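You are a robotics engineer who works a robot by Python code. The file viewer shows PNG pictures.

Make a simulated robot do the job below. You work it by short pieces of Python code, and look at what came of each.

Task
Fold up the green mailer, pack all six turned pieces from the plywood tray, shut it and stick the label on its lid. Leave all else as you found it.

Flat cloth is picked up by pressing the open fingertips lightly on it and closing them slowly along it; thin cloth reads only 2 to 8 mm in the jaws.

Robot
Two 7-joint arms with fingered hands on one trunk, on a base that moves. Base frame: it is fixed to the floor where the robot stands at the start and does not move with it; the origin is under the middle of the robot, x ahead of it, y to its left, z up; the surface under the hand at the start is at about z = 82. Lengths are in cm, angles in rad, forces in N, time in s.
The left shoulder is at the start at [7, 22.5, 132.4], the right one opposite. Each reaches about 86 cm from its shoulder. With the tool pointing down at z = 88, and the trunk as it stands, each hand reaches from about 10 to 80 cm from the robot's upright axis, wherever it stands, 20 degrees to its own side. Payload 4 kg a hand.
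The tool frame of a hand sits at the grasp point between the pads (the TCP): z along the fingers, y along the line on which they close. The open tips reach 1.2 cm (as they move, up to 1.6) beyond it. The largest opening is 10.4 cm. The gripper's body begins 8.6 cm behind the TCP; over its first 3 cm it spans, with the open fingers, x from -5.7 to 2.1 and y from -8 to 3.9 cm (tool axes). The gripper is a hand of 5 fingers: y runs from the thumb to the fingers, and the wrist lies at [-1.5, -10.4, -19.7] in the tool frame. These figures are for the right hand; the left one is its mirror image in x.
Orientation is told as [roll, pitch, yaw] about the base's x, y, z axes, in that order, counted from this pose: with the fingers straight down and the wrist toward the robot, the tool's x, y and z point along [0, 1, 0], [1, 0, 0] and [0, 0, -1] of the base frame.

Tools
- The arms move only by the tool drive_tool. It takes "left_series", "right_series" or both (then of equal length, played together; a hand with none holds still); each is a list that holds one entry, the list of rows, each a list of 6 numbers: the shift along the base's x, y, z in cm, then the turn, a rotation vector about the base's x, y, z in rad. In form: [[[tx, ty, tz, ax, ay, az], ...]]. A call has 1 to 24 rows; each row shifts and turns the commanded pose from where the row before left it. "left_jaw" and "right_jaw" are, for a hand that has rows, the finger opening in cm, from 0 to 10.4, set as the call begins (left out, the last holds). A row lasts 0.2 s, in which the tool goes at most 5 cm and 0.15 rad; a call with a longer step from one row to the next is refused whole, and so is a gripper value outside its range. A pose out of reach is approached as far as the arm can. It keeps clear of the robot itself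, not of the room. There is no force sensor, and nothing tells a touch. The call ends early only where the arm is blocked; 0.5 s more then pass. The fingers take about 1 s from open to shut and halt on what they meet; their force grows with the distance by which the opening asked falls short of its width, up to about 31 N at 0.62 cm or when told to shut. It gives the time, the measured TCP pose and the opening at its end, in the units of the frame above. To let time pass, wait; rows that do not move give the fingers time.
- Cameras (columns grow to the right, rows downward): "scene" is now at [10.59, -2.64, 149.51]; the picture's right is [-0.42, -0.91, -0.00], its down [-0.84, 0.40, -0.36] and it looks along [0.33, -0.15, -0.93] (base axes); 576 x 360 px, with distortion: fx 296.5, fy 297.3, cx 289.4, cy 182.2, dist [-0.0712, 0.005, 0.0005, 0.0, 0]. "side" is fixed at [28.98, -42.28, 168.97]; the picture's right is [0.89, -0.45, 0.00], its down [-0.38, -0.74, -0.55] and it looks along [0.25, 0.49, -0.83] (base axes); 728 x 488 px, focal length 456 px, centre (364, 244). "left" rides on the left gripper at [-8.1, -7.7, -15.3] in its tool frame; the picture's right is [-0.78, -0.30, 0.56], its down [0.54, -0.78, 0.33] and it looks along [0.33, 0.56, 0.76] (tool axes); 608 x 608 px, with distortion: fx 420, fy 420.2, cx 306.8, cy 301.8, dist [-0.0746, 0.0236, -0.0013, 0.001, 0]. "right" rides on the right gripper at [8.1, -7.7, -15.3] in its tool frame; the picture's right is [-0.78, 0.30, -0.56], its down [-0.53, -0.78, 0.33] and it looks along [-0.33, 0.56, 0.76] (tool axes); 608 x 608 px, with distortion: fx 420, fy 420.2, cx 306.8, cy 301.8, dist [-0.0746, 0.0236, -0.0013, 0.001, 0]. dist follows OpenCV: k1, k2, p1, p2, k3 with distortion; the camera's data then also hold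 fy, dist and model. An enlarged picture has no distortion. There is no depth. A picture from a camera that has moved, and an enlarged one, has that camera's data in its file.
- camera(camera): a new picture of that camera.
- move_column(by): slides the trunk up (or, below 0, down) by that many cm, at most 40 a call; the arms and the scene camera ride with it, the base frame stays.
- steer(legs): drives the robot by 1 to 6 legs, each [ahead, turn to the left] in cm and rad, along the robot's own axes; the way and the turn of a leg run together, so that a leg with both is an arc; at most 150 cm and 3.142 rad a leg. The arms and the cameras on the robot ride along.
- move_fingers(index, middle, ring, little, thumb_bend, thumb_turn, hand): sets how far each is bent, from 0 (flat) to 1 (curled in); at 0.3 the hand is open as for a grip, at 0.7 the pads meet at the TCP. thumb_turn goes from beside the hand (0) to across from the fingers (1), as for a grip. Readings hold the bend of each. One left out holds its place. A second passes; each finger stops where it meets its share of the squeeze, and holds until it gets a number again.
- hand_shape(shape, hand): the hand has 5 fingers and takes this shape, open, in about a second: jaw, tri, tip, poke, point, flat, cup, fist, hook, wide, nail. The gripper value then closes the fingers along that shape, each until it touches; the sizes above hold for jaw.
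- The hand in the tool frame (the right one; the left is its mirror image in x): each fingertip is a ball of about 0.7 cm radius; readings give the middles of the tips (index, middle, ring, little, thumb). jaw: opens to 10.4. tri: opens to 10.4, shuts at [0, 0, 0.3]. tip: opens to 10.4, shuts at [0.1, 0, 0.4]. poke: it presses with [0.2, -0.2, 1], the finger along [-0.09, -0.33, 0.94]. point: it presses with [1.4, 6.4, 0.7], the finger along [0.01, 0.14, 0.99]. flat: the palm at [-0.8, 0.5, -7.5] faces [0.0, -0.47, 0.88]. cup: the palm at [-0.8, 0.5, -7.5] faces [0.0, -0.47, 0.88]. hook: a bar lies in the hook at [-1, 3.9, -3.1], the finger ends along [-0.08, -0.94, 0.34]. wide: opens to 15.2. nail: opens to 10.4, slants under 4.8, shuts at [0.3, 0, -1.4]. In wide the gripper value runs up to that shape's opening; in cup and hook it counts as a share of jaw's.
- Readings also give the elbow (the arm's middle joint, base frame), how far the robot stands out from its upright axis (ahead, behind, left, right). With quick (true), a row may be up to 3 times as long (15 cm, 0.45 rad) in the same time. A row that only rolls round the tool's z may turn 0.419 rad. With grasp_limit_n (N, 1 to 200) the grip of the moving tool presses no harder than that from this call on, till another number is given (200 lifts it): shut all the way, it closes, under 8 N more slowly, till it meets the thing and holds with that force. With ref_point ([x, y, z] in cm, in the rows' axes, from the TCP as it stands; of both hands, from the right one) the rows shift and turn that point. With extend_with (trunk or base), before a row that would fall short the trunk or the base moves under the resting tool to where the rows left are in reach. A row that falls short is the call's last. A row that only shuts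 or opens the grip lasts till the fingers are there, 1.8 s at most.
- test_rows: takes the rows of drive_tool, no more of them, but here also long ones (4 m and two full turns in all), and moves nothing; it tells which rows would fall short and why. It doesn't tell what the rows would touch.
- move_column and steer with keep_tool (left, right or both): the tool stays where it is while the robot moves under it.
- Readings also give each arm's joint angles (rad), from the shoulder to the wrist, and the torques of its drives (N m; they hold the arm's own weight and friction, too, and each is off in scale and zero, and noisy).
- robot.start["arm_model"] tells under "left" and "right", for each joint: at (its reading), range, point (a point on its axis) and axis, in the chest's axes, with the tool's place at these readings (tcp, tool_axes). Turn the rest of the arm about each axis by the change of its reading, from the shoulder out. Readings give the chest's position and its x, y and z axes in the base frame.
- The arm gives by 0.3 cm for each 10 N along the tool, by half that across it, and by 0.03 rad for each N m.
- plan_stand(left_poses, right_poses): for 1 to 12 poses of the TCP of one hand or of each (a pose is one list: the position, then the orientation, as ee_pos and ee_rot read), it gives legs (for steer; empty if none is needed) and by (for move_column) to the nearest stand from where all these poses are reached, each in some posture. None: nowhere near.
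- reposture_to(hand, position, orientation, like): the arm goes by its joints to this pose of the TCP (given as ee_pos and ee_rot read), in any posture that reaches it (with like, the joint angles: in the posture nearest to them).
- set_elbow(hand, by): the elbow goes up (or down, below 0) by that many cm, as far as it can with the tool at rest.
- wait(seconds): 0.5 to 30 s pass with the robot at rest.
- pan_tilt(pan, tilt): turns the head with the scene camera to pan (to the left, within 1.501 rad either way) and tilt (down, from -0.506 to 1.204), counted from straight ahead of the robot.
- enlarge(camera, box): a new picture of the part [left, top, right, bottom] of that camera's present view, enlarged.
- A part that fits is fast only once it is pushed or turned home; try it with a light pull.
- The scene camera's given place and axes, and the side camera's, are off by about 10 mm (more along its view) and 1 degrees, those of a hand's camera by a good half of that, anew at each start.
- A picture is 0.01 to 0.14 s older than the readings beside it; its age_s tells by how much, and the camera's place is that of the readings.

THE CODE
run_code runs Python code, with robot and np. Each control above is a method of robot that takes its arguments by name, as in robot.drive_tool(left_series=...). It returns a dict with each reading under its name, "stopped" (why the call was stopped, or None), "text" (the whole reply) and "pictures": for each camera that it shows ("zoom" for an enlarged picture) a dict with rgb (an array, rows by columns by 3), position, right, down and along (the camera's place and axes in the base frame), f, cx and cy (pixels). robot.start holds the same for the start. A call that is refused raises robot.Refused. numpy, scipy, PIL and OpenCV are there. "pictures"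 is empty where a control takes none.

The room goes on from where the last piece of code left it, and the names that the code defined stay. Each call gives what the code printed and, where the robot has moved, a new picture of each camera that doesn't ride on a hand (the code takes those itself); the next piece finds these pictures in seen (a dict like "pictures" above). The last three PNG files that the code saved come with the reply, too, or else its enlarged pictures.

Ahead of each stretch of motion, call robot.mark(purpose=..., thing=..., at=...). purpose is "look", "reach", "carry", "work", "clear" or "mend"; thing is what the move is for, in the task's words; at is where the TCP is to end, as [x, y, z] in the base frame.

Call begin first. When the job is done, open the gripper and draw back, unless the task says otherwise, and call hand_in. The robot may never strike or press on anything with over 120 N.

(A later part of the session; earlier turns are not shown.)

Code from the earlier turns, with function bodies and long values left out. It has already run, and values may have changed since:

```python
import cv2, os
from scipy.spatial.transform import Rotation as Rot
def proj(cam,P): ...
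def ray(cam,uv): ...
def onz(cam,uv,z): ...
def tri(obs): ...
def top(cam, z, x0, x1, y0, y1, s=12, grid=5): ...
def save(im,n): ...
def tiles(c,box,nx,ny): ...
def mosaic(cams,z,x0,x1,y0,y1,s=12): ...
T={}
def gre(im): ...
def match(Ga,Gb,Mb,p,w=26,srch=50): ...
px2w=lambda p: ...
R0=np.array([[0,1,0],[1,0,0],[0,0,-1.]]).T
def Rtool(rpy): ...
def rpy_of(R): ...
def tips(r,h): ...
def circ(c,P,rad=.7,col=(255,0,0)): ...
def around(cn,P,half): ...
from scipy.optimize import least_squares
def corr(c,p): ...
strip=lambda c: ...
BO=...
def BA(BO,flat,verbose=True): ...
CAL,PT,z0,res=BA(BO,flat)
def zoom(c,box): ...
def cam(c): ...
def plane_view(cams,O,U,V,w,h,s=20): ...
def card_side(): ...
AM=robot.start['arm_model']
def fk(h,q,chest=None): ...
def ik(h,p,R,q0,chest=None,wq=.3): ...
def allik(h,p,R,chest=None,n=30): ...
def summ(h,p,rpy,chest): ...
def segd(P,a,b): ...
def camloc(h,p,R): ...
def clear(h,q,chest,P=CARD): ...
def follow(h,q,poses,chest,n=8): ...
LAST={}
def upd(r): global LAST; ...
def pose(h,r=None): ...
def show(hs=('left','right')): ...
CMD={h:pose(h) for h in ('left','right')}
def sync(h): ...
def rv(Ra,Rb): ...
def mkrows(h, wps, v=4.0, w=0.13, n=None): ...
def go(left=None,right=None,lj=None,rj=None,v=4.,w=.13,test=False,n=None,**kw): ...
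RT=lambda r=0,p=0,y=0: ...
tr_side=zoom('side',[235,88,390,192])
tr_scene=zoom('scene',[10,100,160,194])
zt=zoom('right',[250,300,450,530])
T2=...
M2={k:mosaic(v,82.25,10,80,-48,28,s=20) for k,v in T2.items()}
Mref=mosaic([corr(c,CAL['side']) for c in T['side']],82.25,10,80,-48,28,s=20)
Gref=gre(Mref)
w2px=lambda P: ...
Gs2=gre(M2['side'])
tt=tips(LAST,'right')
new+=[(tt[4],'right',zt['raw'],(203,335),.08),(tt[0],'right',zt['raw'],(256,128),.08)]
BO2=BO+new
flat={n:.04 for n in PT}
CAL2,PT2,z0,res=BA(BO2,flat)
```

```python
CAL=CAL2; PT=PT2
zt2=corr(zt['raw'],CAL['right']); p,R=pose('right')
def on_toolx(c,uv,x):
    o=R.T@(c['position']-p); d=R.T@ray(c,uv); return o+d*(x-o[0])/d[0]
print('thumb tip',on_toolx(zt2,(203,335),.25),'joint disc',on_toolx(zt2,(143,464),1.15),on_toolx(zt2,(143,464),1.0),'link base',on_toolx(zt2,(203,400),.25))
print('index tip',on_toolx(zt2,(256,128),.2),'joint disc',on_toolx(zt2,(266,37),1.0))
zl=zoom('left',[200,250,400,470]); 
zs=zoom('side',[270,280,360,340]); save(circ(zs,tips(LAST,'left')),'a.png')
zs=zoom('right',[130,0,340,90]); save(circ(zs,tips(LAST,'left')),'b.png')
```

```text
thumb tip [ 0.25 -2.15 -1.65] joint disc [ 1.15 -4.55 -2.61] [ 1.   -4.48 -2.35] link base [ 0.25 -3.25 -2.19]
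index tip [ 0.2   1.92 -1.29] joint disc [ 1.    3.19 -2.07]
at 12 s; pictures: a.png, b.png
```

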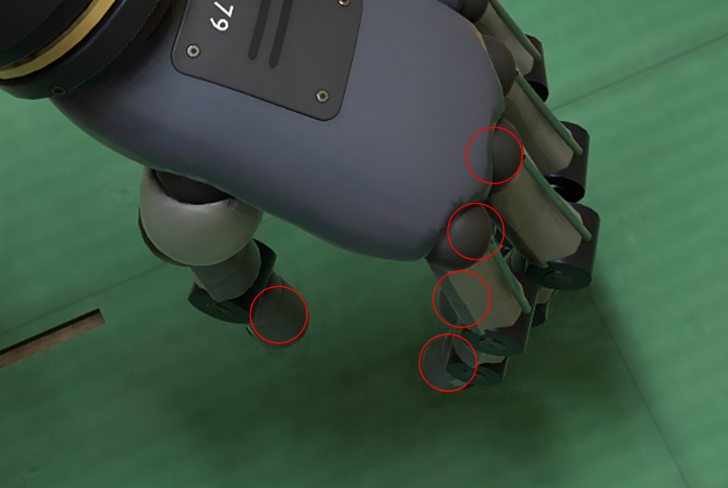

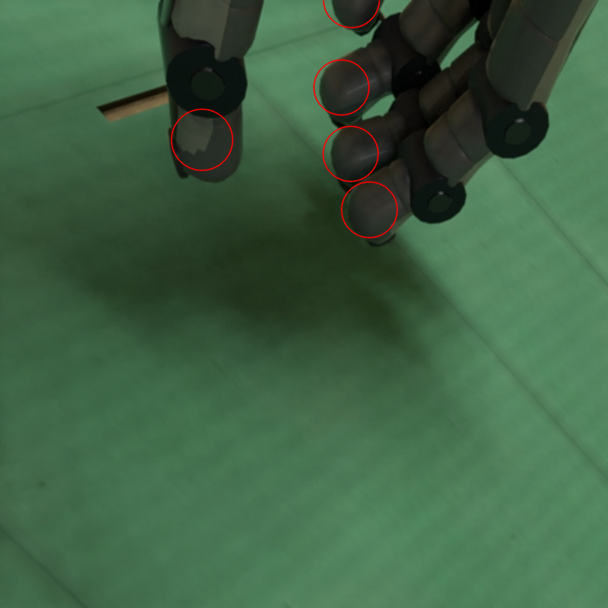

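```python
def at(h,d,P,R,loc=None):
    l=np.array(LAST[h+'_fingertips'][d]) if loc is None else np.array(loc)
    return (np.array(P,float)-R@l,R)
def fing(h): print(h,'tips tool',LAST[h+'_fingertips'],'\n   world',tips(LAST,h).round(2).tolist(),'\n   torq',LAST[h+'_joint torques'])
robot.mark(purpose="reach",thing="front wall of the green mailer",at=[20.4,-20.8,81.6])
upd(robot.move_fingers(index=.93,hand='right')); fing('right')
Rs=RT(p=-.05,y=.1)
TH=np.array(LAST['right_fingertips'][4])
go(left=[((39,-4,83.0),None)],right=[at('right',4,(18.1,-21,84),Rs),at('right',4,(18.1,-21,83.05),Rs)],v=1.2)
fing('left');fing('right')
save(zoom('right',[230,380,430,580])['rgb'],'a.png')
```

```text
right tips tool [[0.49, -1.27, -4.27], [-0.85, -0.33, -4.66], [-2.55, -0.63, -5.51], [-3.69, -0.88, -6.21], [0.19, -2.09, -1.52]] 
   world [[20.02, -20.89, 91.29], [21.21, -22.01, 91.68], [21.26, -23.74, 92.53], [21.24, -24.91, 93.23], [19.27, -21.34, 88.54]] 
   torq [1.73, 6.38, 2.65, 5.43, -0.53, 0.44, -0.08]
left at [38.97 -3.96 83.56] [-0.  -0.  -0.6] err [-0.03  0.04  0.56] [-0.  0.  0.] w 3.16
right at [ 20.26 -20.86  81.43] [ 0.   -0.05  0.1 ] err [-0.01  0.11 -0.21] [ 0. -0.  0.] w 1.57
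left tips tool [[-0.56, 2.14, 0.32], [1.07, 2.14, 0.41], [2.73, 2.24, -0.02], [4.3, 2.38, -1.22], [0.01, -2.43, 0.26]] 
   world [[40.42, -5.63, 83.24], [41.34, -4.28, 83.15], [42.36, -2.96, 83.58], [43.36, -1.74, 84.77], [36.97, -2.59, 83.3]] 
   torq [9.92, -0.26, 3.49, 4.22, -0.19, 0.4, -0.04]
right tips tool [[0.48, -1.35, -4.5], [-0.85, -0.33, -4.66], [-2.55, -0.63, -5.51], [-3.69, -0.88, -6.21], [0.19, -2.09, -1.52]] 
   world [[18.65, -20.54, 85.86], [19.79, -21.76, 86.07], [19.62, -23.49, 86.9], [19.46, -24.65, 87.59], [18.09, -20.89, 82.84]] 
   torq [0.76, 5.6, 2.33, 5.81, -0.45, 0.36, -0.1]
at 15 s; pictures: scene, side, a.png
```

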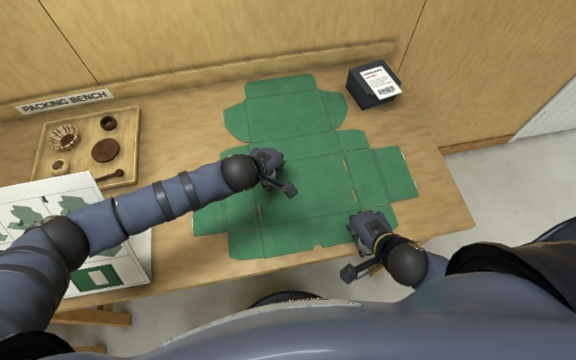

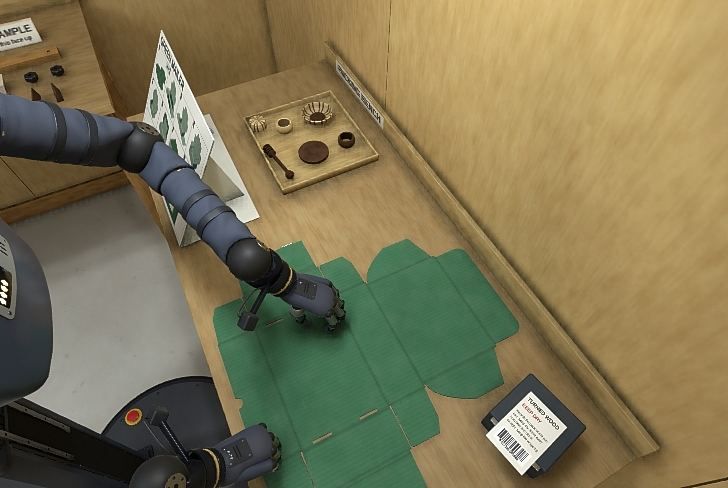

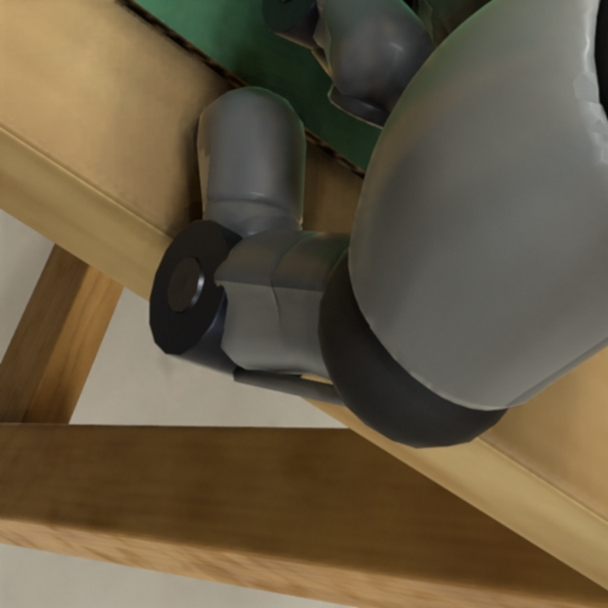

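```python
robot.mark(purpose="work",thing="front wall of the green mailer",at=[21.8,-20.8,81.3])
go(right=[(CMD['right'][0]+[0.2,0,-.35],None)],n=2)
fing('right'); print(LAST['chest position'])
```

```text
right at [ 20.42 -21.03  81.42] [ 0.   -0.05  0.1 ] err [-0.05 -0.06  0.13] [ 0. -0.  0.] w 1.56
right tips tool [[0.48, -1.35, -4.5], [-0.85, -0.33, -4.66], [-2.55, -0.63, -5.51], [-3.69, -0.88, -6.21], [0.15, -2.09, -1.56]] 
   world [[18.81, -20.71, 85.85], [19.95, -21.93, 86.06], [19.78, -23.66, 86.89], [19.62, -24.82, 87.58], [18.25, -21.1, 82.87]] 
   torq [1.15, 4.82, 2.05, 4.96, -0.39, 0.33, -0.11]
[-8.02, 0.11, 132.3]
at 16 s; pictures: scene, side
```

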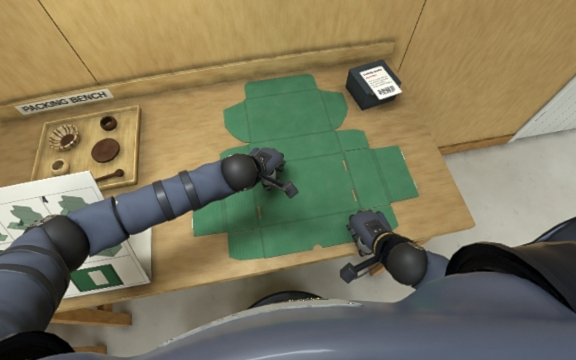

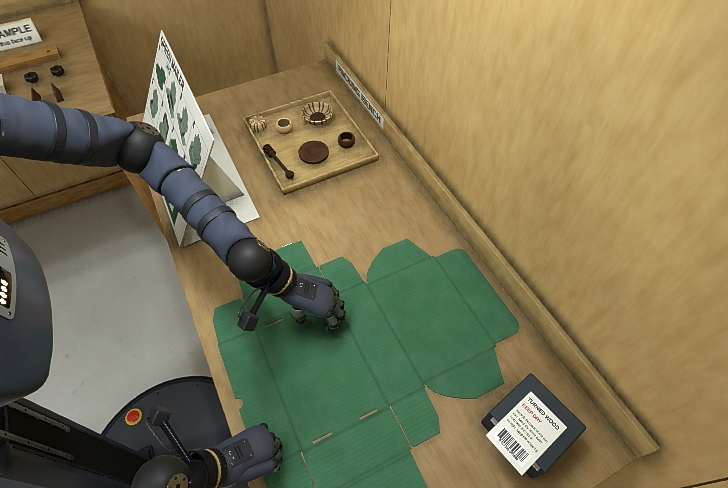

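```python
go(right=[(CMD['right'][0]+[1.6,0,0],None)],n=5)
fing('right'); print(pose('left')[0])
save(zoom('right',[200,340,420,560])['rgb'],'a.png')
save(zoom('side',[200,290,380,488])['rgb'],'b.png')
```

```text
right at [ 21.74 -20.82  81.39] [ 0.   -0.04  0.1 ] err [-0.33  0.15  0.1 ] [0.   0.01 0.  ] w 1.59
right tips tool [[0.48, -1.35, -4.5], [-0.85, -0.33, -4.66], [-2.55, -0.63, -5.51], [-3.69, -0.88, -6.21], [0.12, -2.08, -1.4]] 
   world [[20.15, -20.51, 85.83], [21.29, -21.73, 86.03], [21.13, -23.46, 86.86], [20.97, -24.62, 87.55], [19.6, -20.92, 82.7]] 
   torq [2.78, 5.27, 2.9, 4.87, -0.8, 0.66, -0.09]
[38.99 -4.   83.55]
at 17 s; pictures: scene, side, a.png, b.png
```

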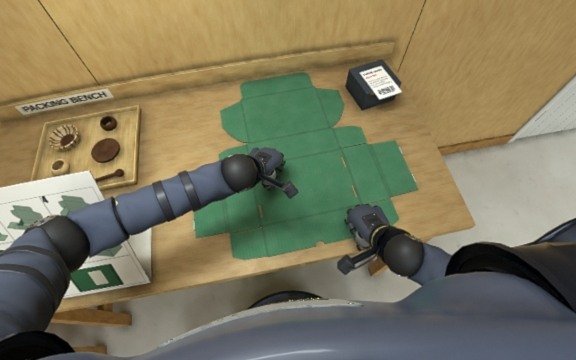

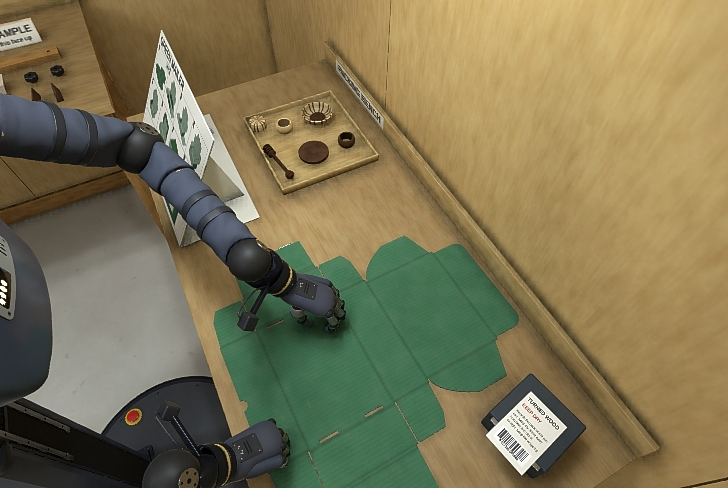

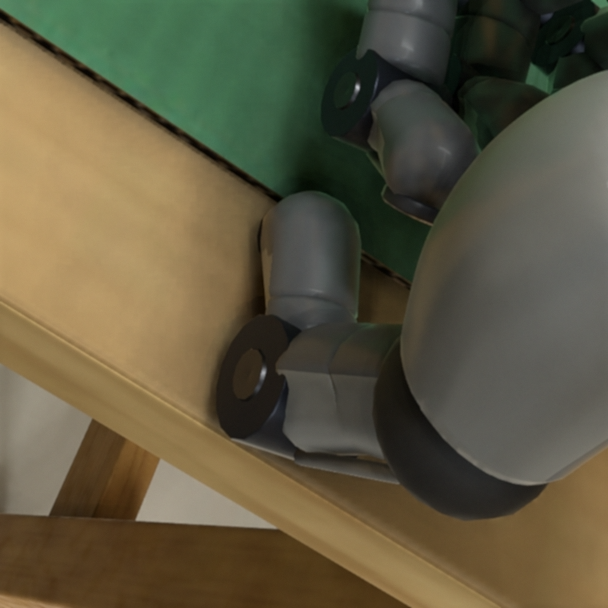

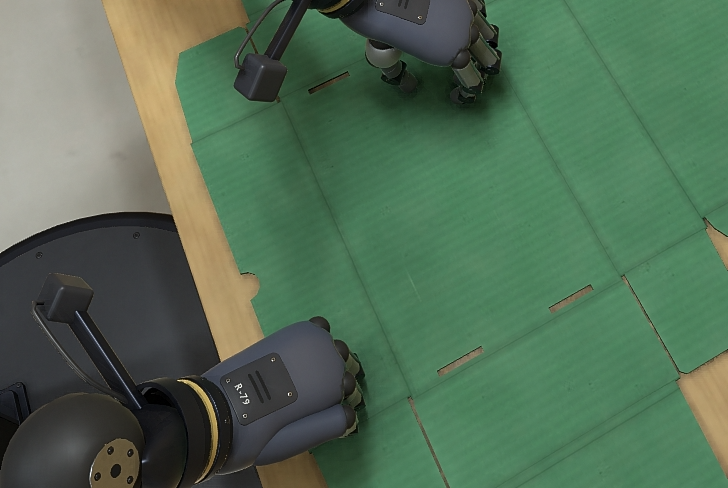

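```python
go(right=[(CMD['right'][0]+[.25,0,.6],None),(CMD['right'][0]+[.45,0,1.4],None)],n=5)
fing('right'); print(pose('left')[0])
save(zoom('right',[200,340,420,560])['rgb'],'a.png')
```

```text
right at [ 22.45 -20.91  82.44] [ 0.   -0.05  0.1 ] err [-0.07  0.06 -0.25] [-0.  0.  0.] w 1.6
right tips tool [[0.48, -1.35, -4.5], [-0.85, -0.33, -4.66], [-2.55, -0.63, -5.51], [-3.69, -0.88, -6.21], [0.12, -2.08, -1.4]] 
   world [[20.84, -20.59, 86.87], [21.98, -21.81, 87.08], [21.82, -23.54, 87.91], [21.65, -24.7, 88.6], [20.3, -21.01, 83.74]] 
   torq [2.04, 5.9, 2.34, 5.9, -0.49, 0.36, -0.07]
[39.05 -4.19 83.51]
at 19 s; pictures: scene, side, a.png
```

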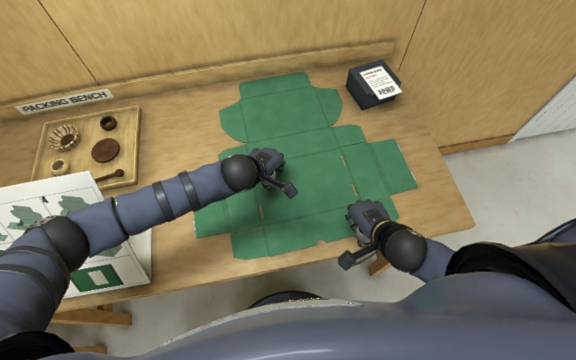

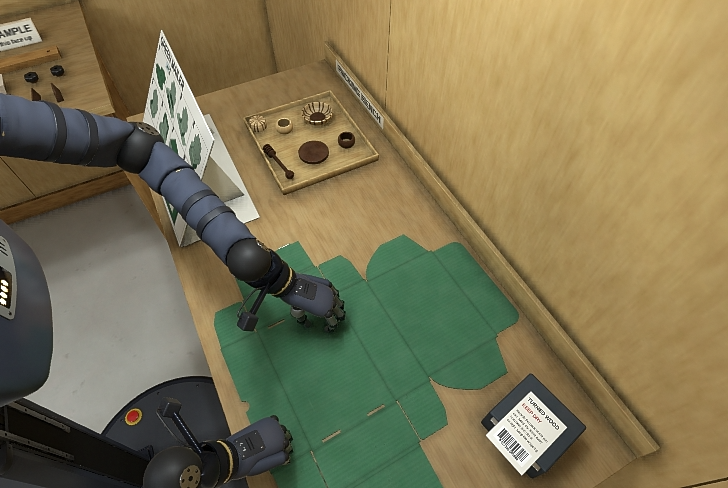

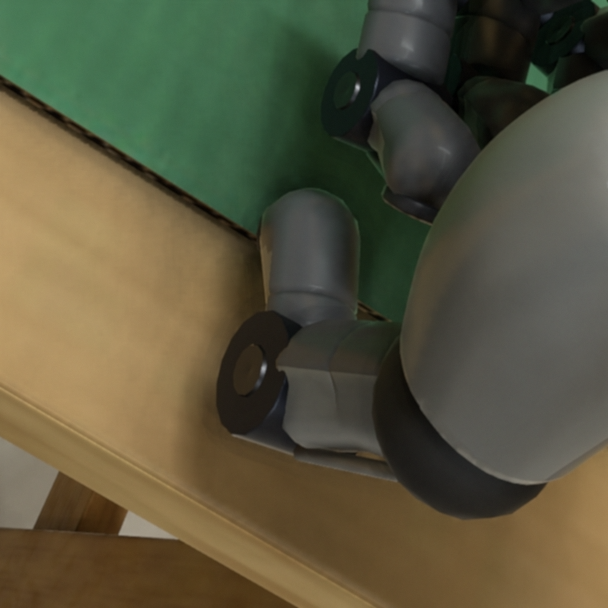

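```python
# box frame: origin floor centre (top face), u ahead, v left
B0=dict(c=np.array([35.76,-11.55]),a=-0.010)
def bw(B,u,v,z=0):
    c,s=np.cos(B['a']),np.sin(B['a']); return np.array([B['c'][0]+c*u-s*v,B['c'][1]+s*u+c*v,82.25+z])
def fitblank(Bg,cams,ref_mask=None):
    Mn=mosaic(cams,82.25,-5,80,-48,28,s=20); Gn=gre(Mn); A=[];Bv=[]
    for n,P in PT.items():
        c,s=np.cos(-B0['a']),np.sin(-B0['a']); d=P[:2]-B0['c']; uv=np.array([c*d[0]-s*d[1],s*d[0]+c*d[1]])
        if ref_mask and n not in ref_mask: continue
        Ga=Gs2c if n in('dR2','eBR','swBR','inBR','dR1') else Gref
        p=w2px(P); q=w2px(bw(Bg,*uv)); w=45 if n[0]=='s' and n[1].isdigit() else 26; sr=30
        Mx=cv2.getRotationMatrix2D((float(p[0]),float(p[1])),np.degrees(Bg['a']-B0['a']),1); Gr=cv2.warpAffine(Ga,Mx,Ga.shape[::-1])
        t=Gr[p[1]-w:p[1]+w+1,p[0]-w:p[0]+w+1]; S=Gn[q[1]-w-sr:q[1]+w+sr+1,q[0]-w-sr:q[0]+w+sr+1]
        if S.shape!=(2*(w+sr)+1,)*2: continue
        r=cv2.matchTemplate(S,t,cv2.TM_CCOEFF_NORMED); i,j=np.unravel_index(r.argmax(),r.shape)
        if r.max()>.93: A.append(uv+0);Bv.append(px2w((q[0]-sr+j,q[1]-sr+i))[:2]+(P[:2]-px2w(p)[:2]))
    f=lambda x:np.ravel([bw(dict(c=x[:2],a=x[2]),*a)[:2]-b for a,b in zip(A,Bv)])
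    s=least_squares(f,np.r_[Bg['c'],Bg['a']],loss='soft_l1',f_scale=.1); print('n',len(A),'rms',np.std(f(s.x)).round(3),s.x.round(3).tolist())
    return dict(c=s.x[:2],a=s.x[2])
Gs2c=gre(M2['side'])
B=fitblank(dict(c=np.array([36.2,-11.6]),a=.05),tiles('side',[200,220,600,488],2,2))
sd=cam('side')
for z in (100,105,110,120): print(z,onz(sd,(52,375),z))
ch=[-14,0,132.4]
def best(h,p,R,ch,q0=None):
    q,e,a=ik(h,np.array(p,float),R,np.array(LAST[h+'_joint angles']) if q0 is None else q0,ch); lo_,hi_=np.array(AM[h]['range']).T
    print(h,np.array(p).round(1),'q',q,'err %.2f %.3f'%(e,a),'margin %.2f'%np.minimum(q-lo_,hi_-q).min(),'elbow',fk(h,q,ch)[2][3].round(0),'wrist',fk(h,q,ch)[2][5].round(0), ('card %.1f'%clear(h,q,ch)) if h=='left' else ''); return q
best('left',(18,-7,83.3),RT(y=-.5),ch);best('left',(18,-7,83.3),RT(p=-.22,y=-.5),ch)
def RY(yaw,tilt=0,roll=0): # yaw about z; tilt>0 swings the fingers forward (towards tool y); roll about the forward axis
    return Rot.from_euler('z',yaw).as_matrix()@Rot.from_euler('x',roll).as_matrix()@Rot.from_euler('y',-tilt).as_matrix()@R0
FT=np.array([.6,10.6,-2])
for P,R in [((44,-27,83.2),RY(1.2,.15)),((44,-24,88),RY(1.4,.4)),((30,-23,98),RY(1.57,.5)),((24,-23,97),RY(1.57,.5))]: best('right',np.array(P)-R@FT,R,ch)
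for P,R in [((6.5,-20,81.2),RY(.5,.1)),((6.5,-20,81.2),RY(.0,.1)),((12,-20,88.5),RY(.5,.1)),((13.5,-37,81.2),RY(.8,.1))]: best('right',np.array(P)-R@TH,R,ch)
```

```text
n 22 rms 0.193 [36.632, -11.782, 0.043]
100 [ -2.33  -0.82 100.  ]
105 [ -0.04  -3.84 105.  ]
110 [  2.25  -6.86 110.  ]
120 [  6.82 -12.9  120.  ]
left [18.  -7.  83.3] q [ 0.48  0.3  -1.54  1.88 -0.08 -1.29  1.13] err 0.00 0.000 margin 0.63 elbow [  8.  30. 104.] wrist [ 10.  -1. 103.] card 14.5
left [18.  -7.  83.3] q [ 0.37  0.36 -1.55  1.89 -0.43 -1.16  1.23] err 0.00 0.000 margin 0.62 elbow [  4.  32. 103.] wrist [  6.   1. 100.] card 17.1
right [ 40.9 -36.7  79.6] q [ 0.79  0.7  -1.17  0.55 -0.84  1.08  1.24] err 0.00 0.000 margin 0.52 elbow [ 12. -42. 114.] wrist [ 37. -50.  98.] 
right [ 43.1 -33.   82. ] q [ 0.9   0.48 -1.13  0.13 -0.76  1.43  0.94] err 1.17 0.065 margin 0.09 elbow [ 17. -36. 114.] wrist [ 40. -49.  97.] 
right [ 30.6 -31.3  91.2] q [ 0.55  1.   -0.91  1.15 -0.73  1.36  1.2 ] err 0.00 0.000 margin 0.65 elbow [  4. -49. 117.] wrist [ 32. -50. 103.] 
right [ 24.6 -31.3  90.2] q [ 0.32  1.12 -0.81  1.35 -0.69  1.26  1.15] err 0.00 0.000 margin 0.74 elbow [ -1. -52. 118.] wrist [ 26. -50. 102.] 
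right [  8.5 -19.1  79.9] q [-0.61  0.9  -0.62  2.13 -0.42 -0.5   0.9 ] err 0.00 0.000 margin 0.38 elbow [-18. -48. 114.] wrist [ -2. -26.  98.] 
right [  8.7 -20.2  79.9] q [-0.75  0.63 -0.5   2.15 -0.68 -0.77  1.19] err 0.00 0.000 margin 0.37 elbow [-24. -41. 111.] wrist [ -4. -22.  98.] 
right [ 14.  -19.1  87.2] q [-0.42  1.05 -0.63  2.33 -0.11 -0.69  0.81] err 0.00 0.000 margin 0.19 elbow [-13. -51. 116.] wrist [  4. -26. 106.] 
right [ 15.2 -35.5  79.9] q [-0.34  1.33 -0.69  1.78 -0.3   0.16  1.04] err 0.00 0.000 margin 0.74 elbow [ -9. -54. 123.] wrist [  8. -45.  98.]
at 19 s; pictures: 123_zoom.png, 124_zoom.png, 125_zoom.png
```

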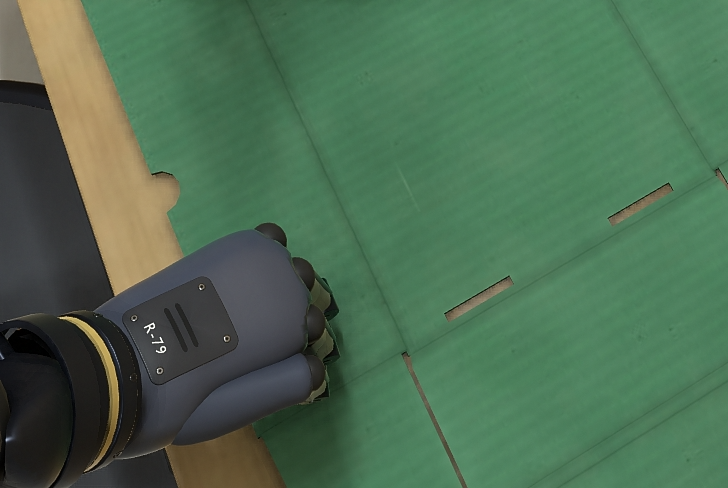

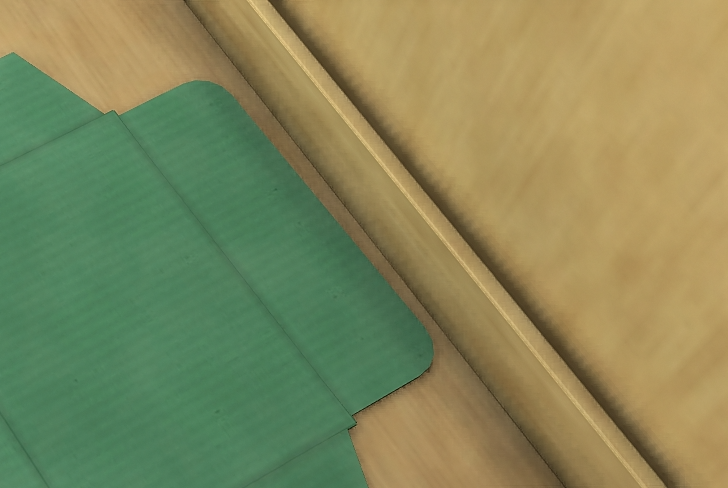

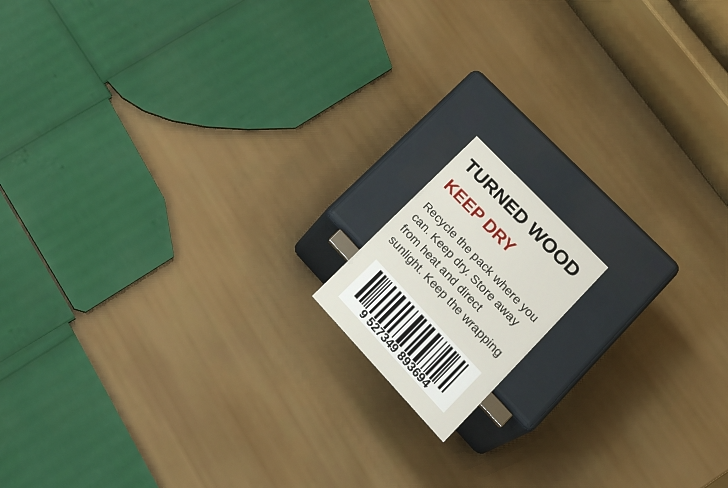

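```python
B=fitblank(B,tiles('side',[200,220,600,488],2,2))
def tst(**k):
    W={h:x for h,x in k.items()}
    rows={}
    for h,x in W.items():
        p,R=CMD[h]; rr=[]
        for p2,R2 in x:
            R2=R if R2 is None else R2; rr.append([float(a) for a in np.r_[np.array(p2)-p,rv(R,R2)]]); p,R=np.array(p2,float),R2
        rows[h+'_series']=[rr]
    print(robot.test_rows(**rows)['text'].split('\n')[:-len(W)])
tst(left=[((32,-8,83.3),RY(-.5)),((18,-5,83.3),RY(-.5)),((17.7,-5,83.3),RT(p=-.22,y=-.5))])
fa=lambda P,R,l:(np.array(P,float)-R@l,R)
tst(right=[((30,-35,90),RY(.8)),fa((44,-28,83.2),RY(1.2,.15),FT),fa((44,-24,83.2),RY(1.2,.15),FT),fa((44,-21,88),RY(1.3,.35),FT),fa((30,-20,98),RY(1.57,.5),FT),fa((24,-20,97),RY(1.57,.5),FT)])
tst(right=[((10,-20,86),RY(.5,.1)),fa((3,-18,81.2),RY(.5,.1),TH),fa((6.5,-18,81.2),RY(.5,.1),TH),fa((11.7,-18,88.5),RY(.5,.1),TH),fa((16,-18,88),RY(.5,.1),TH)])
save(np.zeros((4,4,3),np.uint8),'a.png')
```

```text
n 22 rms 0.208 [36.632, -11.78, 0.043]
['every row is in reach']
['every row is in reach']
['every row is in reach']
at 19 s; pictures: scene, side
```

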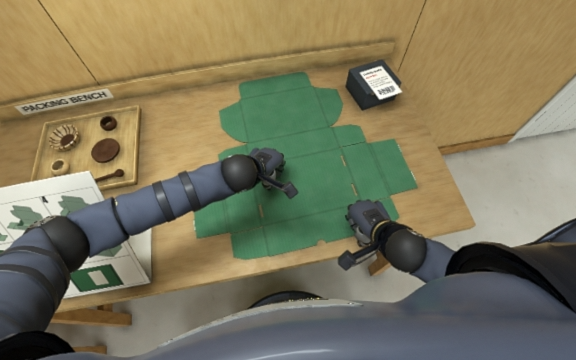

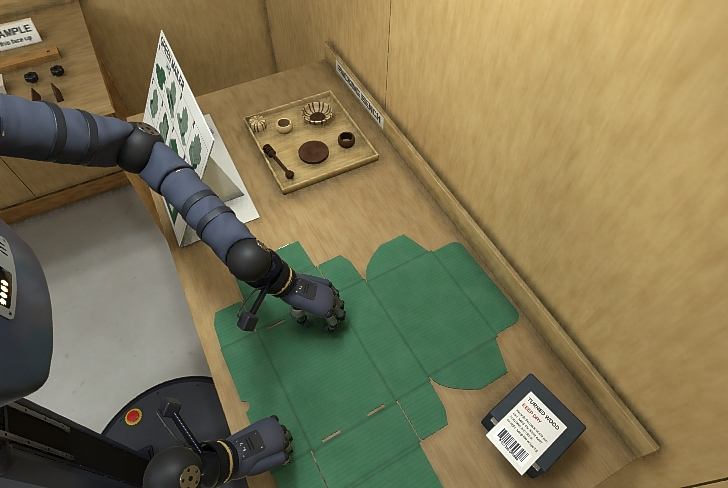

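```python
Rl=RY(-.45+B['a']); Pl=bw(B,-2.9,3.5,0)
robot.mark(purpose="reach",thing="floor of the green mailer, to slide it to the bench edge",at=list(Pl+[0,0,1]))
go(left=[((38.6,-4.3,85),None)],right=[((22.5,-22,85),None)],n=1)
go(left=[(Pl+[0,0,2.8],Rl),(Pl+[0,0,2.0],Rl)],right=[((28,-33,89),RY(.6)),((39,-40,87),RY(1.2,.15))],lj=8)
fing('left')
zt_=tips(LAST,'left')[:,2].min()
go(left=[(CMD['left'][0]+[0,0,82.25+.8-zt_-.4],None)],v=.6)
fing('left'); show()
```

```text
left at [38.53 -4.37 85.17] [ 0.   0.  -0.6] err [-0.07 -0.07  0.17] [0. 0. 0.] w 3.09
right at [ 22.52 -21.98  84.8 ] [-0.   -0.05  0.1 ] err [ 0.02  0.02 -0.2 ] [-0. -0.  0.] w 1.6
left at [33.37 -8.35 84.58] [ 0.    0.   -0.41] err [-0.21  0.06  0.33] [ 0.  0. -0.] w 7.99
right at [ 39.01 -39.97  86.76] [-0.   -0.15  1.19] err [ 0.01  0.03 -0.24] [ 0.   -0.   -0.01] w 1.6
left tips tool [[-0.65, 4.62, 0.34], [1.09, 4.75, 0.36], [2.82, 4.8, 0.05], [4.19, 4.89, -1.48], [-0.02, -4.79, 0.39]] 
   world [[37.36, -10.78, 84.24], [38.16, -9.23, 84.22], [38.89, -7.66, 84.53], [39.52, -6.44, 86.06], [28.96, -6.47, 84.19]] 
   torq [10.78, -3.54, 4.5, 7.19, -0.97, 0.58, 0.04]
left at [33.48 -8.49 83.42] [-0.   -0.01 -0.41] err [-0.1  -0.08  0.71] [-0.01 -0.01 -0.  ] w 7.96
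left tips tool [[-0.65, 4.62, 0.34], [1.01, 4.6, 0.3], [2.82, 4.8, 0.05], [4.19, 4.89, -1.48], [-0.02, -4.79, 0.39]] 
   world [[37.47, -10.92, 83.12], [38.11, -9.39, 83.16], [39.0, -7.8, 83.4], [39.62, -6.57, 84.93], [29.08, -6.61, 82.99]] 
   torq [8.17, -1.6, 2.73, 4.02, 0.39, -0.04, -0.06]
left [33.48, -8.49, 83.42] [-0.003, -0.009, -0.407] w 7.96 jaw elbow [18.01, 27.38, 105.74] q [ 0.6   0.21 -1.44  1.65  0.05 -1.2   1.11]
right [38.84, -39.81, 86.81] [-0.002, -0.153, 1.196] w 1.6 fingers elbow [7.37, -50.83, 117.56] q [ 0.41  1.07 -0.74  1.22  2.1  -1.03 -1.63]
chest [-7.89, 0.08, 132.41] card clearance 6.8 t 23.2
at 23 s; pictures: scene, side
```

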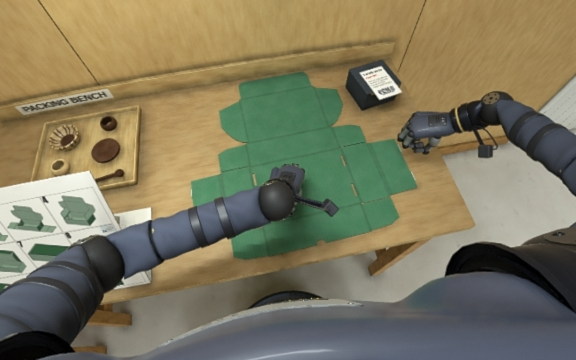

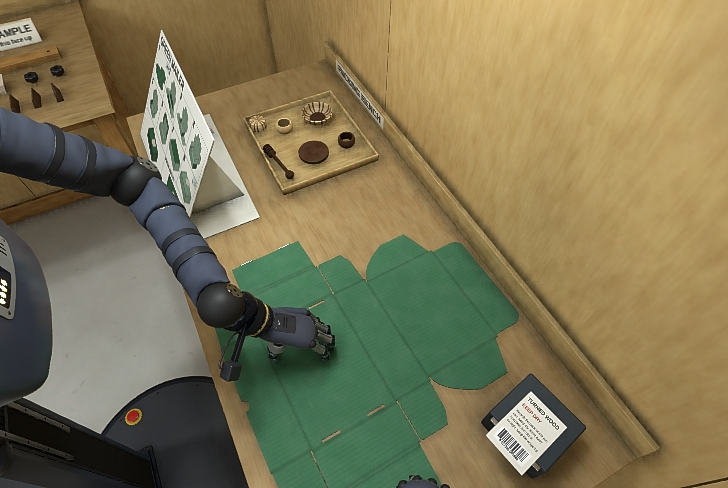

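```python
def rigid(Ba,Bb,pr):
    Rz=Rot.from_euler('z',Bb['a']-Ba['a']).as_matrix(); return (Rz@(pr[0]-np.r_[Ba['c'],0])+np.r_[Bb['c'],0],Rz@pr[1])
Bt=dict(c=np.array([21.15,-9.0]),a=0.)
tg=rigid(B,Bt,CMD['left'])
robot.mark(purpose="carry",thing="green mailer blank, to the bench edge",at=list(tg[0]))
go(left=[tg],v=1.8); fing('left'); show()
```

```text
left at [18.57 -5.79 83.35] [-0.   -0.02 -0.45] err [ 0.32 -0.29  0.64] [-0.01 -0.02  0.  ] w 8.27
left tips tool [[-0.65, 4.62, 0.34], [1.03, 4.82, 0.42], [2.82, 4.8, 0.05], [4.19, 4.89, -1.48], [-0.02, -4.79, 0.39]] 
   world [[22.46, -8.38, 83.12], [23.37, -6.95, 83.04], [24.12, -5.32, 83.41], [24.76, -4.11, 84.93], [14.25, -3.74, 82.85]] 
   torq [2.49, 0.28, 0.74, 4.2, 1.65, -0.21, 0.03]
left [18.57, -5.79, 83.35] [-0.003, -0.024, -0.447] w 8.27 jaw elbow [11.18, 31.26, 102.91] q [ 0.4   0.33 -1.64  1.98 -0.26 -1.39  1.25]
right [38.88, -39.82, 86.79] [0.0, -0.153, 1.194] w 1.6 fingers elbow [7.37, -50.83, 117.56] q [ 0.41  1.07 -0.74  1.22  2.1  -1.03 -1.63]
chest [-7.82, 0.07, 132.42] card clearance 11.1 t 25.5
at 25 s; pictures: scene, side
```

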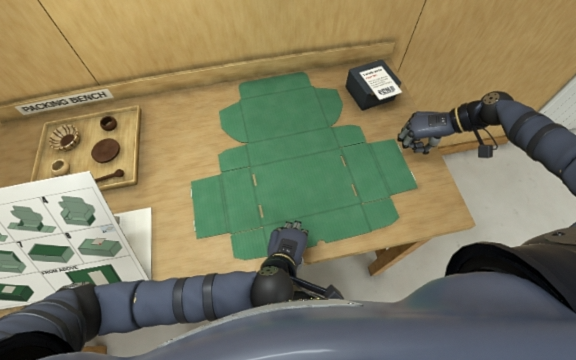

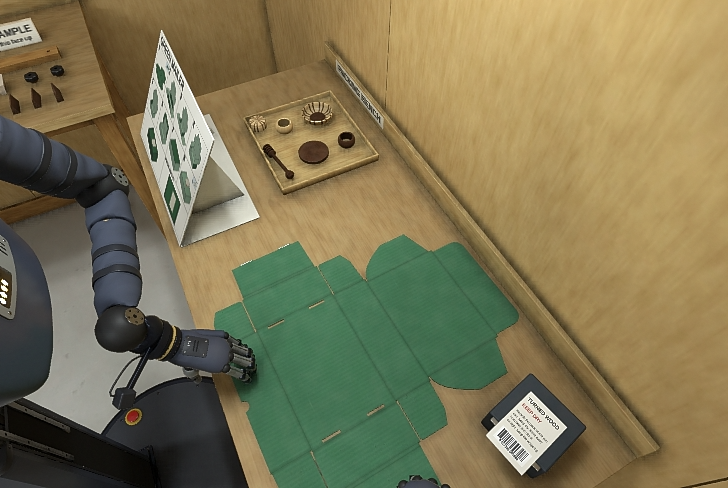

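```python
robot.mark(purpose="mend",thing="floor of the green mailer: press with the finger pads",at=[34.8,-8.6,83.2])
go(left=[(CMD['left'][0]+[0.5,0,2.2],None)],n=1)
Rl=RY(-.45+B['a'])
go(left=[(bw(B,-1.9,3.2,2.8),Rl)],lj=10.4)
upd(robot.move_fingers(index=.2,middle=.2,ring=.2,hand='left')); fing('left')
B=fitblank(B,tiles('side',[200,220,600,488],2,2))
save(circ(zoom('right',[0,100,400,500]),tips(LAST,'left')),'a.png')
```

```text
left at [18.74 -5.48 85.18] [-0.   -0.   -0.45] err [-0.01  0.02  0.27] [-0. -0.  0.] w 8.1
left at [34.55 -8.83 85.32] [ 0.   -0.   -0.41] err [-0.05 -0.17  0.27] [ 0. -0. -0.] w 9.53
left tips tool [[-0.74, 7.35, -0.46], [1.07, 7.6, 0.03], [2.9, 7.45, -0.5], [4.33, 5.7, -1.88], [-0.02, -6.03, 0.08]] 
   world [[40.96, -12.43, 85.76], [41.92, -10.87, 85.27], [42.51, -9.13, 85.81], [41.47, -7.12, 87.18], [28.98, -6.43, 85.17]] 
   torq [11.13, -3.69, 4.63, 7.2, -1.0, 0.53, -0.01]
n 19 rms 0.018 [36.603, -11.783, 0.043]
at 29 s; pictures: scene, side, a.png
```

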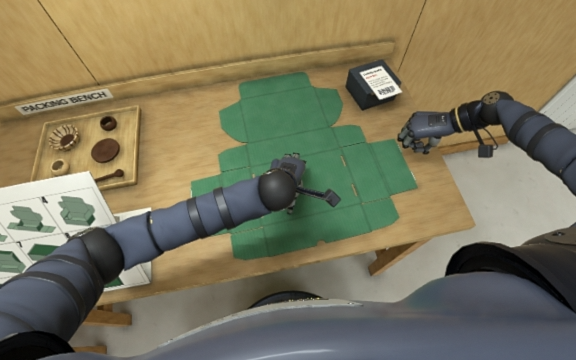

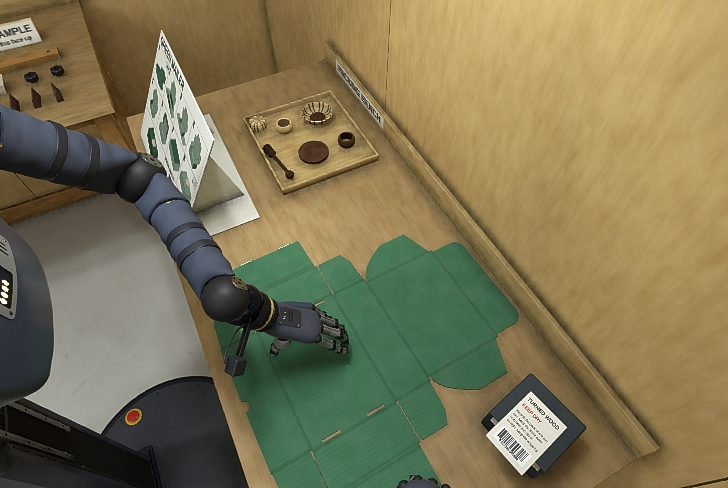

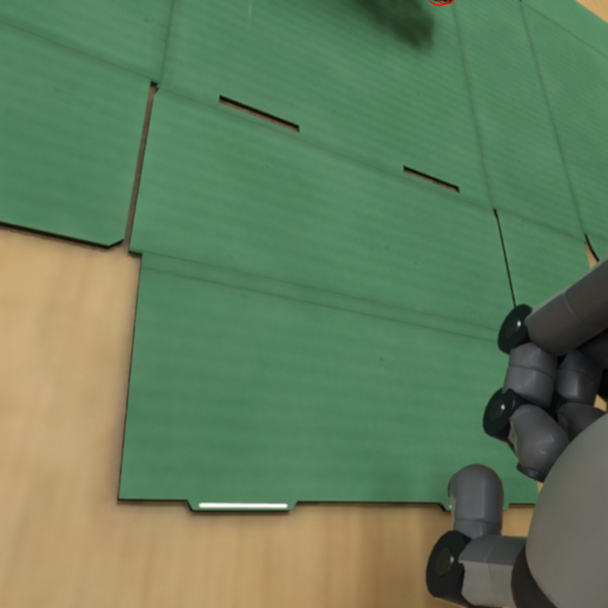

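```python
go(left=[(CMD['left'][0]+[.15,.1,-2.55],None)],v=.9); fing('left')
tg=rigid(B,Bt,CMD['left']); p0=CMD['left'][0].copy()
robot.mark(purpose="carry",thing="green mailer blank, to the bench edge",at=list(tg[0]))
go(left=[(p0+(tg[0]-p0)*.2,None)],v=1.0); fing('left')
B1=fitblank(dict(c=B['c']+(Bt['c']-B['c'])*.15,a=B['a']),tiles('side',[200,220,600,488],2,2))
```

```text
left at [34.79 -8.81 82.94] [ 0.   -0.   -0.41] err [ 0.04 -0.25  0.44] [-0. -0. -0.] w 11.86
left tips tool [[-0.74, 7.35, -0.46], [1.07, 7.6, 0.03], [2.9, 7.45, -0.5], [4.33, 5.7, -1.88], [-0.06, -6.07, 0.06]] 
   world [[41.24, -12.42, 83.41], [42.19, -10.86, 82.93], [42.78, -9.12, 83.45], [41.74, -7.11, 84.83], [29.2, -6.45, 82.87]] 
   torq [9.78, -2.83, 3.48, 4.48, -0.6, 0.09, -0.11]
left at [31.86 -8.37 82.95] [ 0.    0.   -0.41] err [ 0.18 -0.38  0.45] [ 0.  0. -0.] w 11.66
left tips tool [[-0.74, 7.35, -0.46], [1.07, 7.6, 0.03], [2.9, 7.45, -0.5], [4.33, 5.7, -1.88], [0.16, -5.8, 0.22]] 
   world [[38.31, -11.98, 83.39], [39.26, -10.42, 82.91], [39.85, -8.68, 83.44], [38.82, -6.67, 84.82], [26.6, -5.91, 82.74]] 
   torq [7.44, -1.74, 2.58, 5.56, 0.04, 0.05, -0.04]
n 3 rms 0.399 [35.802, -11.536, 0.043]
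at 31 s; pictures: scene, side, 153_zoom.png, 154_zoom.png, 155_zoom.png
```

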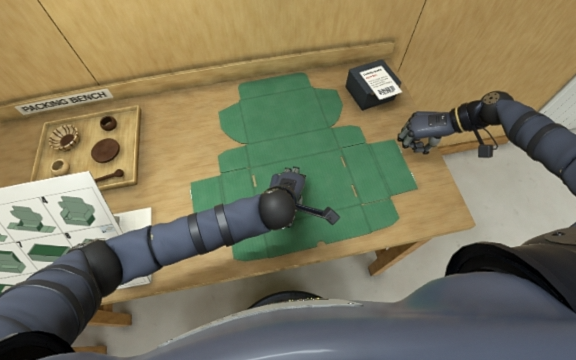

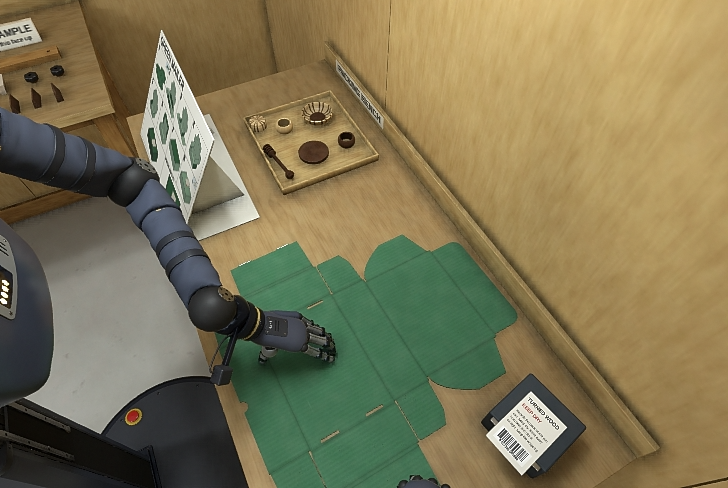

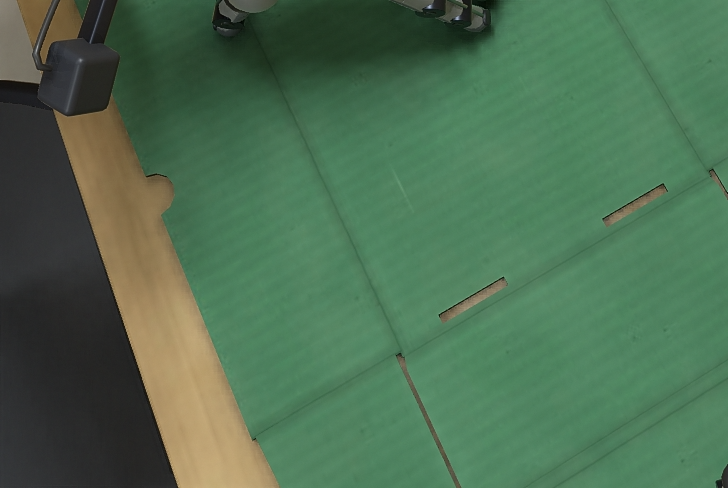

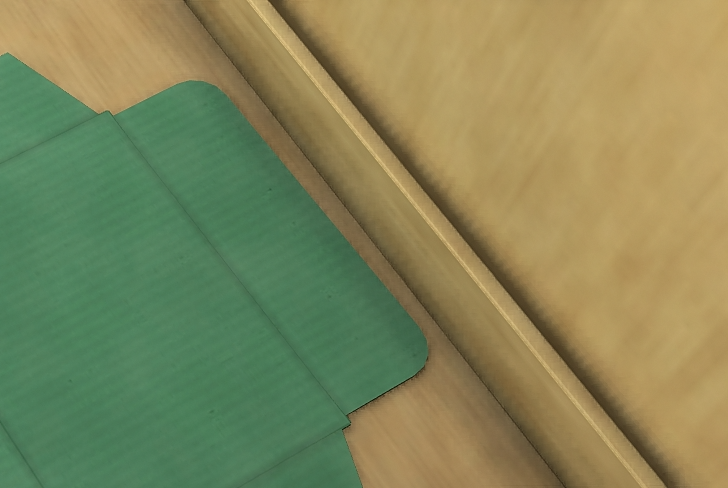

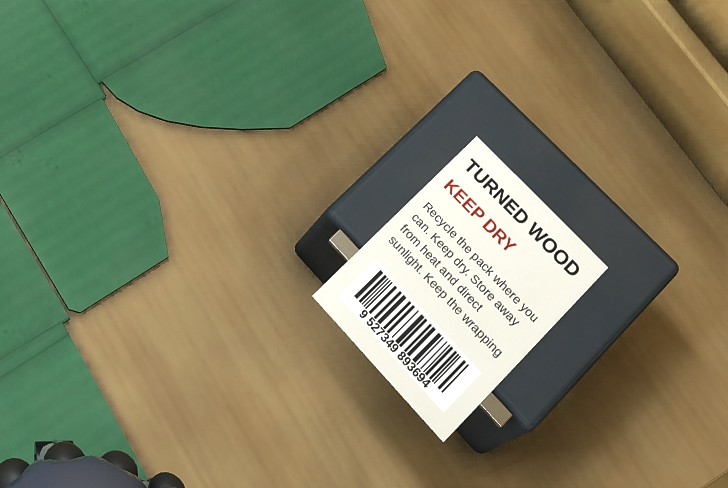

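```python
B=fitblank(dict(c=np.array([36.3,-11.7]),a=.043),tiles('side',[200,220,600,488],2,2))
Rl=RY(.0,-.12); Rr=RY(1.45,.05)
ML=np.array(LAST['left_fingertips'][1]); TH=np.array(LAST['right_fingertips'][4])
PL=bw(B,9.8,24.2); PR=bw(B,9.7,-22.2)
wl=[(CMD['left'][0]+[0,0,2.5],None),fa(PL+[0,0,2.8],Rl,ML)]
wr=[fa(PR+[0,0,2.5],Rr,TH)]
o=follow('left',np.array(LAST['left_joint angles']),[(wl[1][0],Rl),(wl[1][0]-[0,0,3],Rl)],LAST['chest position'],4); print([round(clear('left',q,LAST['chest position']),1) for q,_,_ in o])
tst(left=wl,right=wr+wr)
robot.mark(purpose="mend",thing="back edges of the mailer's side wings, to pull the blank by them",at=list(wl[1][0]-[0,0,2.8]))
go(left=wl,right=wr); show(); fing('left'); fing('right')
save(circ(zoom('side',[260,220,400,314]),tips(LAST,'left')),'a.png'); save(zoom('right',[150,300,450,600])['rgb'],'b.png')
```

```text
n 21 rms 0.02 [36.338, -11.707, 0.045]
[np.float64(7.3), np.float64(6.8), np.float64(5.9), np.float64(4.4), np.float64(4.2), np.float64(4.0), np.float64(3.9), np.float64(3.7)]
['every row is in reach']
left at [37.36 11.68 86.26] [-0.    0.12 -0.01] err [-0.13 -0.16  0.27] [-0.    0.   -0.01] w 11.74
right at [ 47.33 -31.13  83.21] [ 0.   -0.05  1.45] err [-0.08  0.2  -0.25] [ 0. -0. -0.] w 1.6
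left [37.36, 11.68, 86.26] [-0.002, 0.12, -0.006] w 11.74 fingers elbow [14.95, 40.83, 109.58] q [ 0.58  0.64 -1.21  1.9   0.28 -1.31  1.2 ]
right [47.33, -31.13, 83.21] [0.0, -0.052, 1.445] w 1.6 fingers elbow [18.6, -41.91, 113.76] q [ 0.76  0.67 -0.91  0.82  1.81 -1.21 -1.68]
chest [-7.86, -0.0, 132.4] card clearance 4.6 t 32.8
left tips tool [[-0.74, 7.35, -0.46], [1.07, 7.6, 0.03], [2.9, 7.45, -0.5], [4.33, 5.7, -1.88], [-0.06, -5.87, 0.15]] 
   world [[44.71, 10.9, 85.84], [44.91, 12.7, 85.32], [44.83, 14.54, 85.86], [43.27, 15.98, 87.44], [31.51, 11.65, 86.81]] 
   torq [10.8, 3.58, 4.79, 5.97, -1.08, 0.32, 0.07]
right tips tool [[0.48, -1.35, -4.5], [-0.85, -0.33, -4.66], [-2.55, -0.63, -5.51], [-3.69, -0.88, -6.21], [0.12, -2.08, -1.4]] 
   world [[46.66, -32.64, 87.63], [48.1, -31.8, 87.85], [49.74, -32.36, 88.68], [50.84, -32.79, 89.37], [46.94, -33.25, 84.5]] 
   torq [14.85, 6.06, 4.37, 3.04, 0.73, -0.01, -0.04]
at 33 s; pictures: scene, side, a.png, b.png
```

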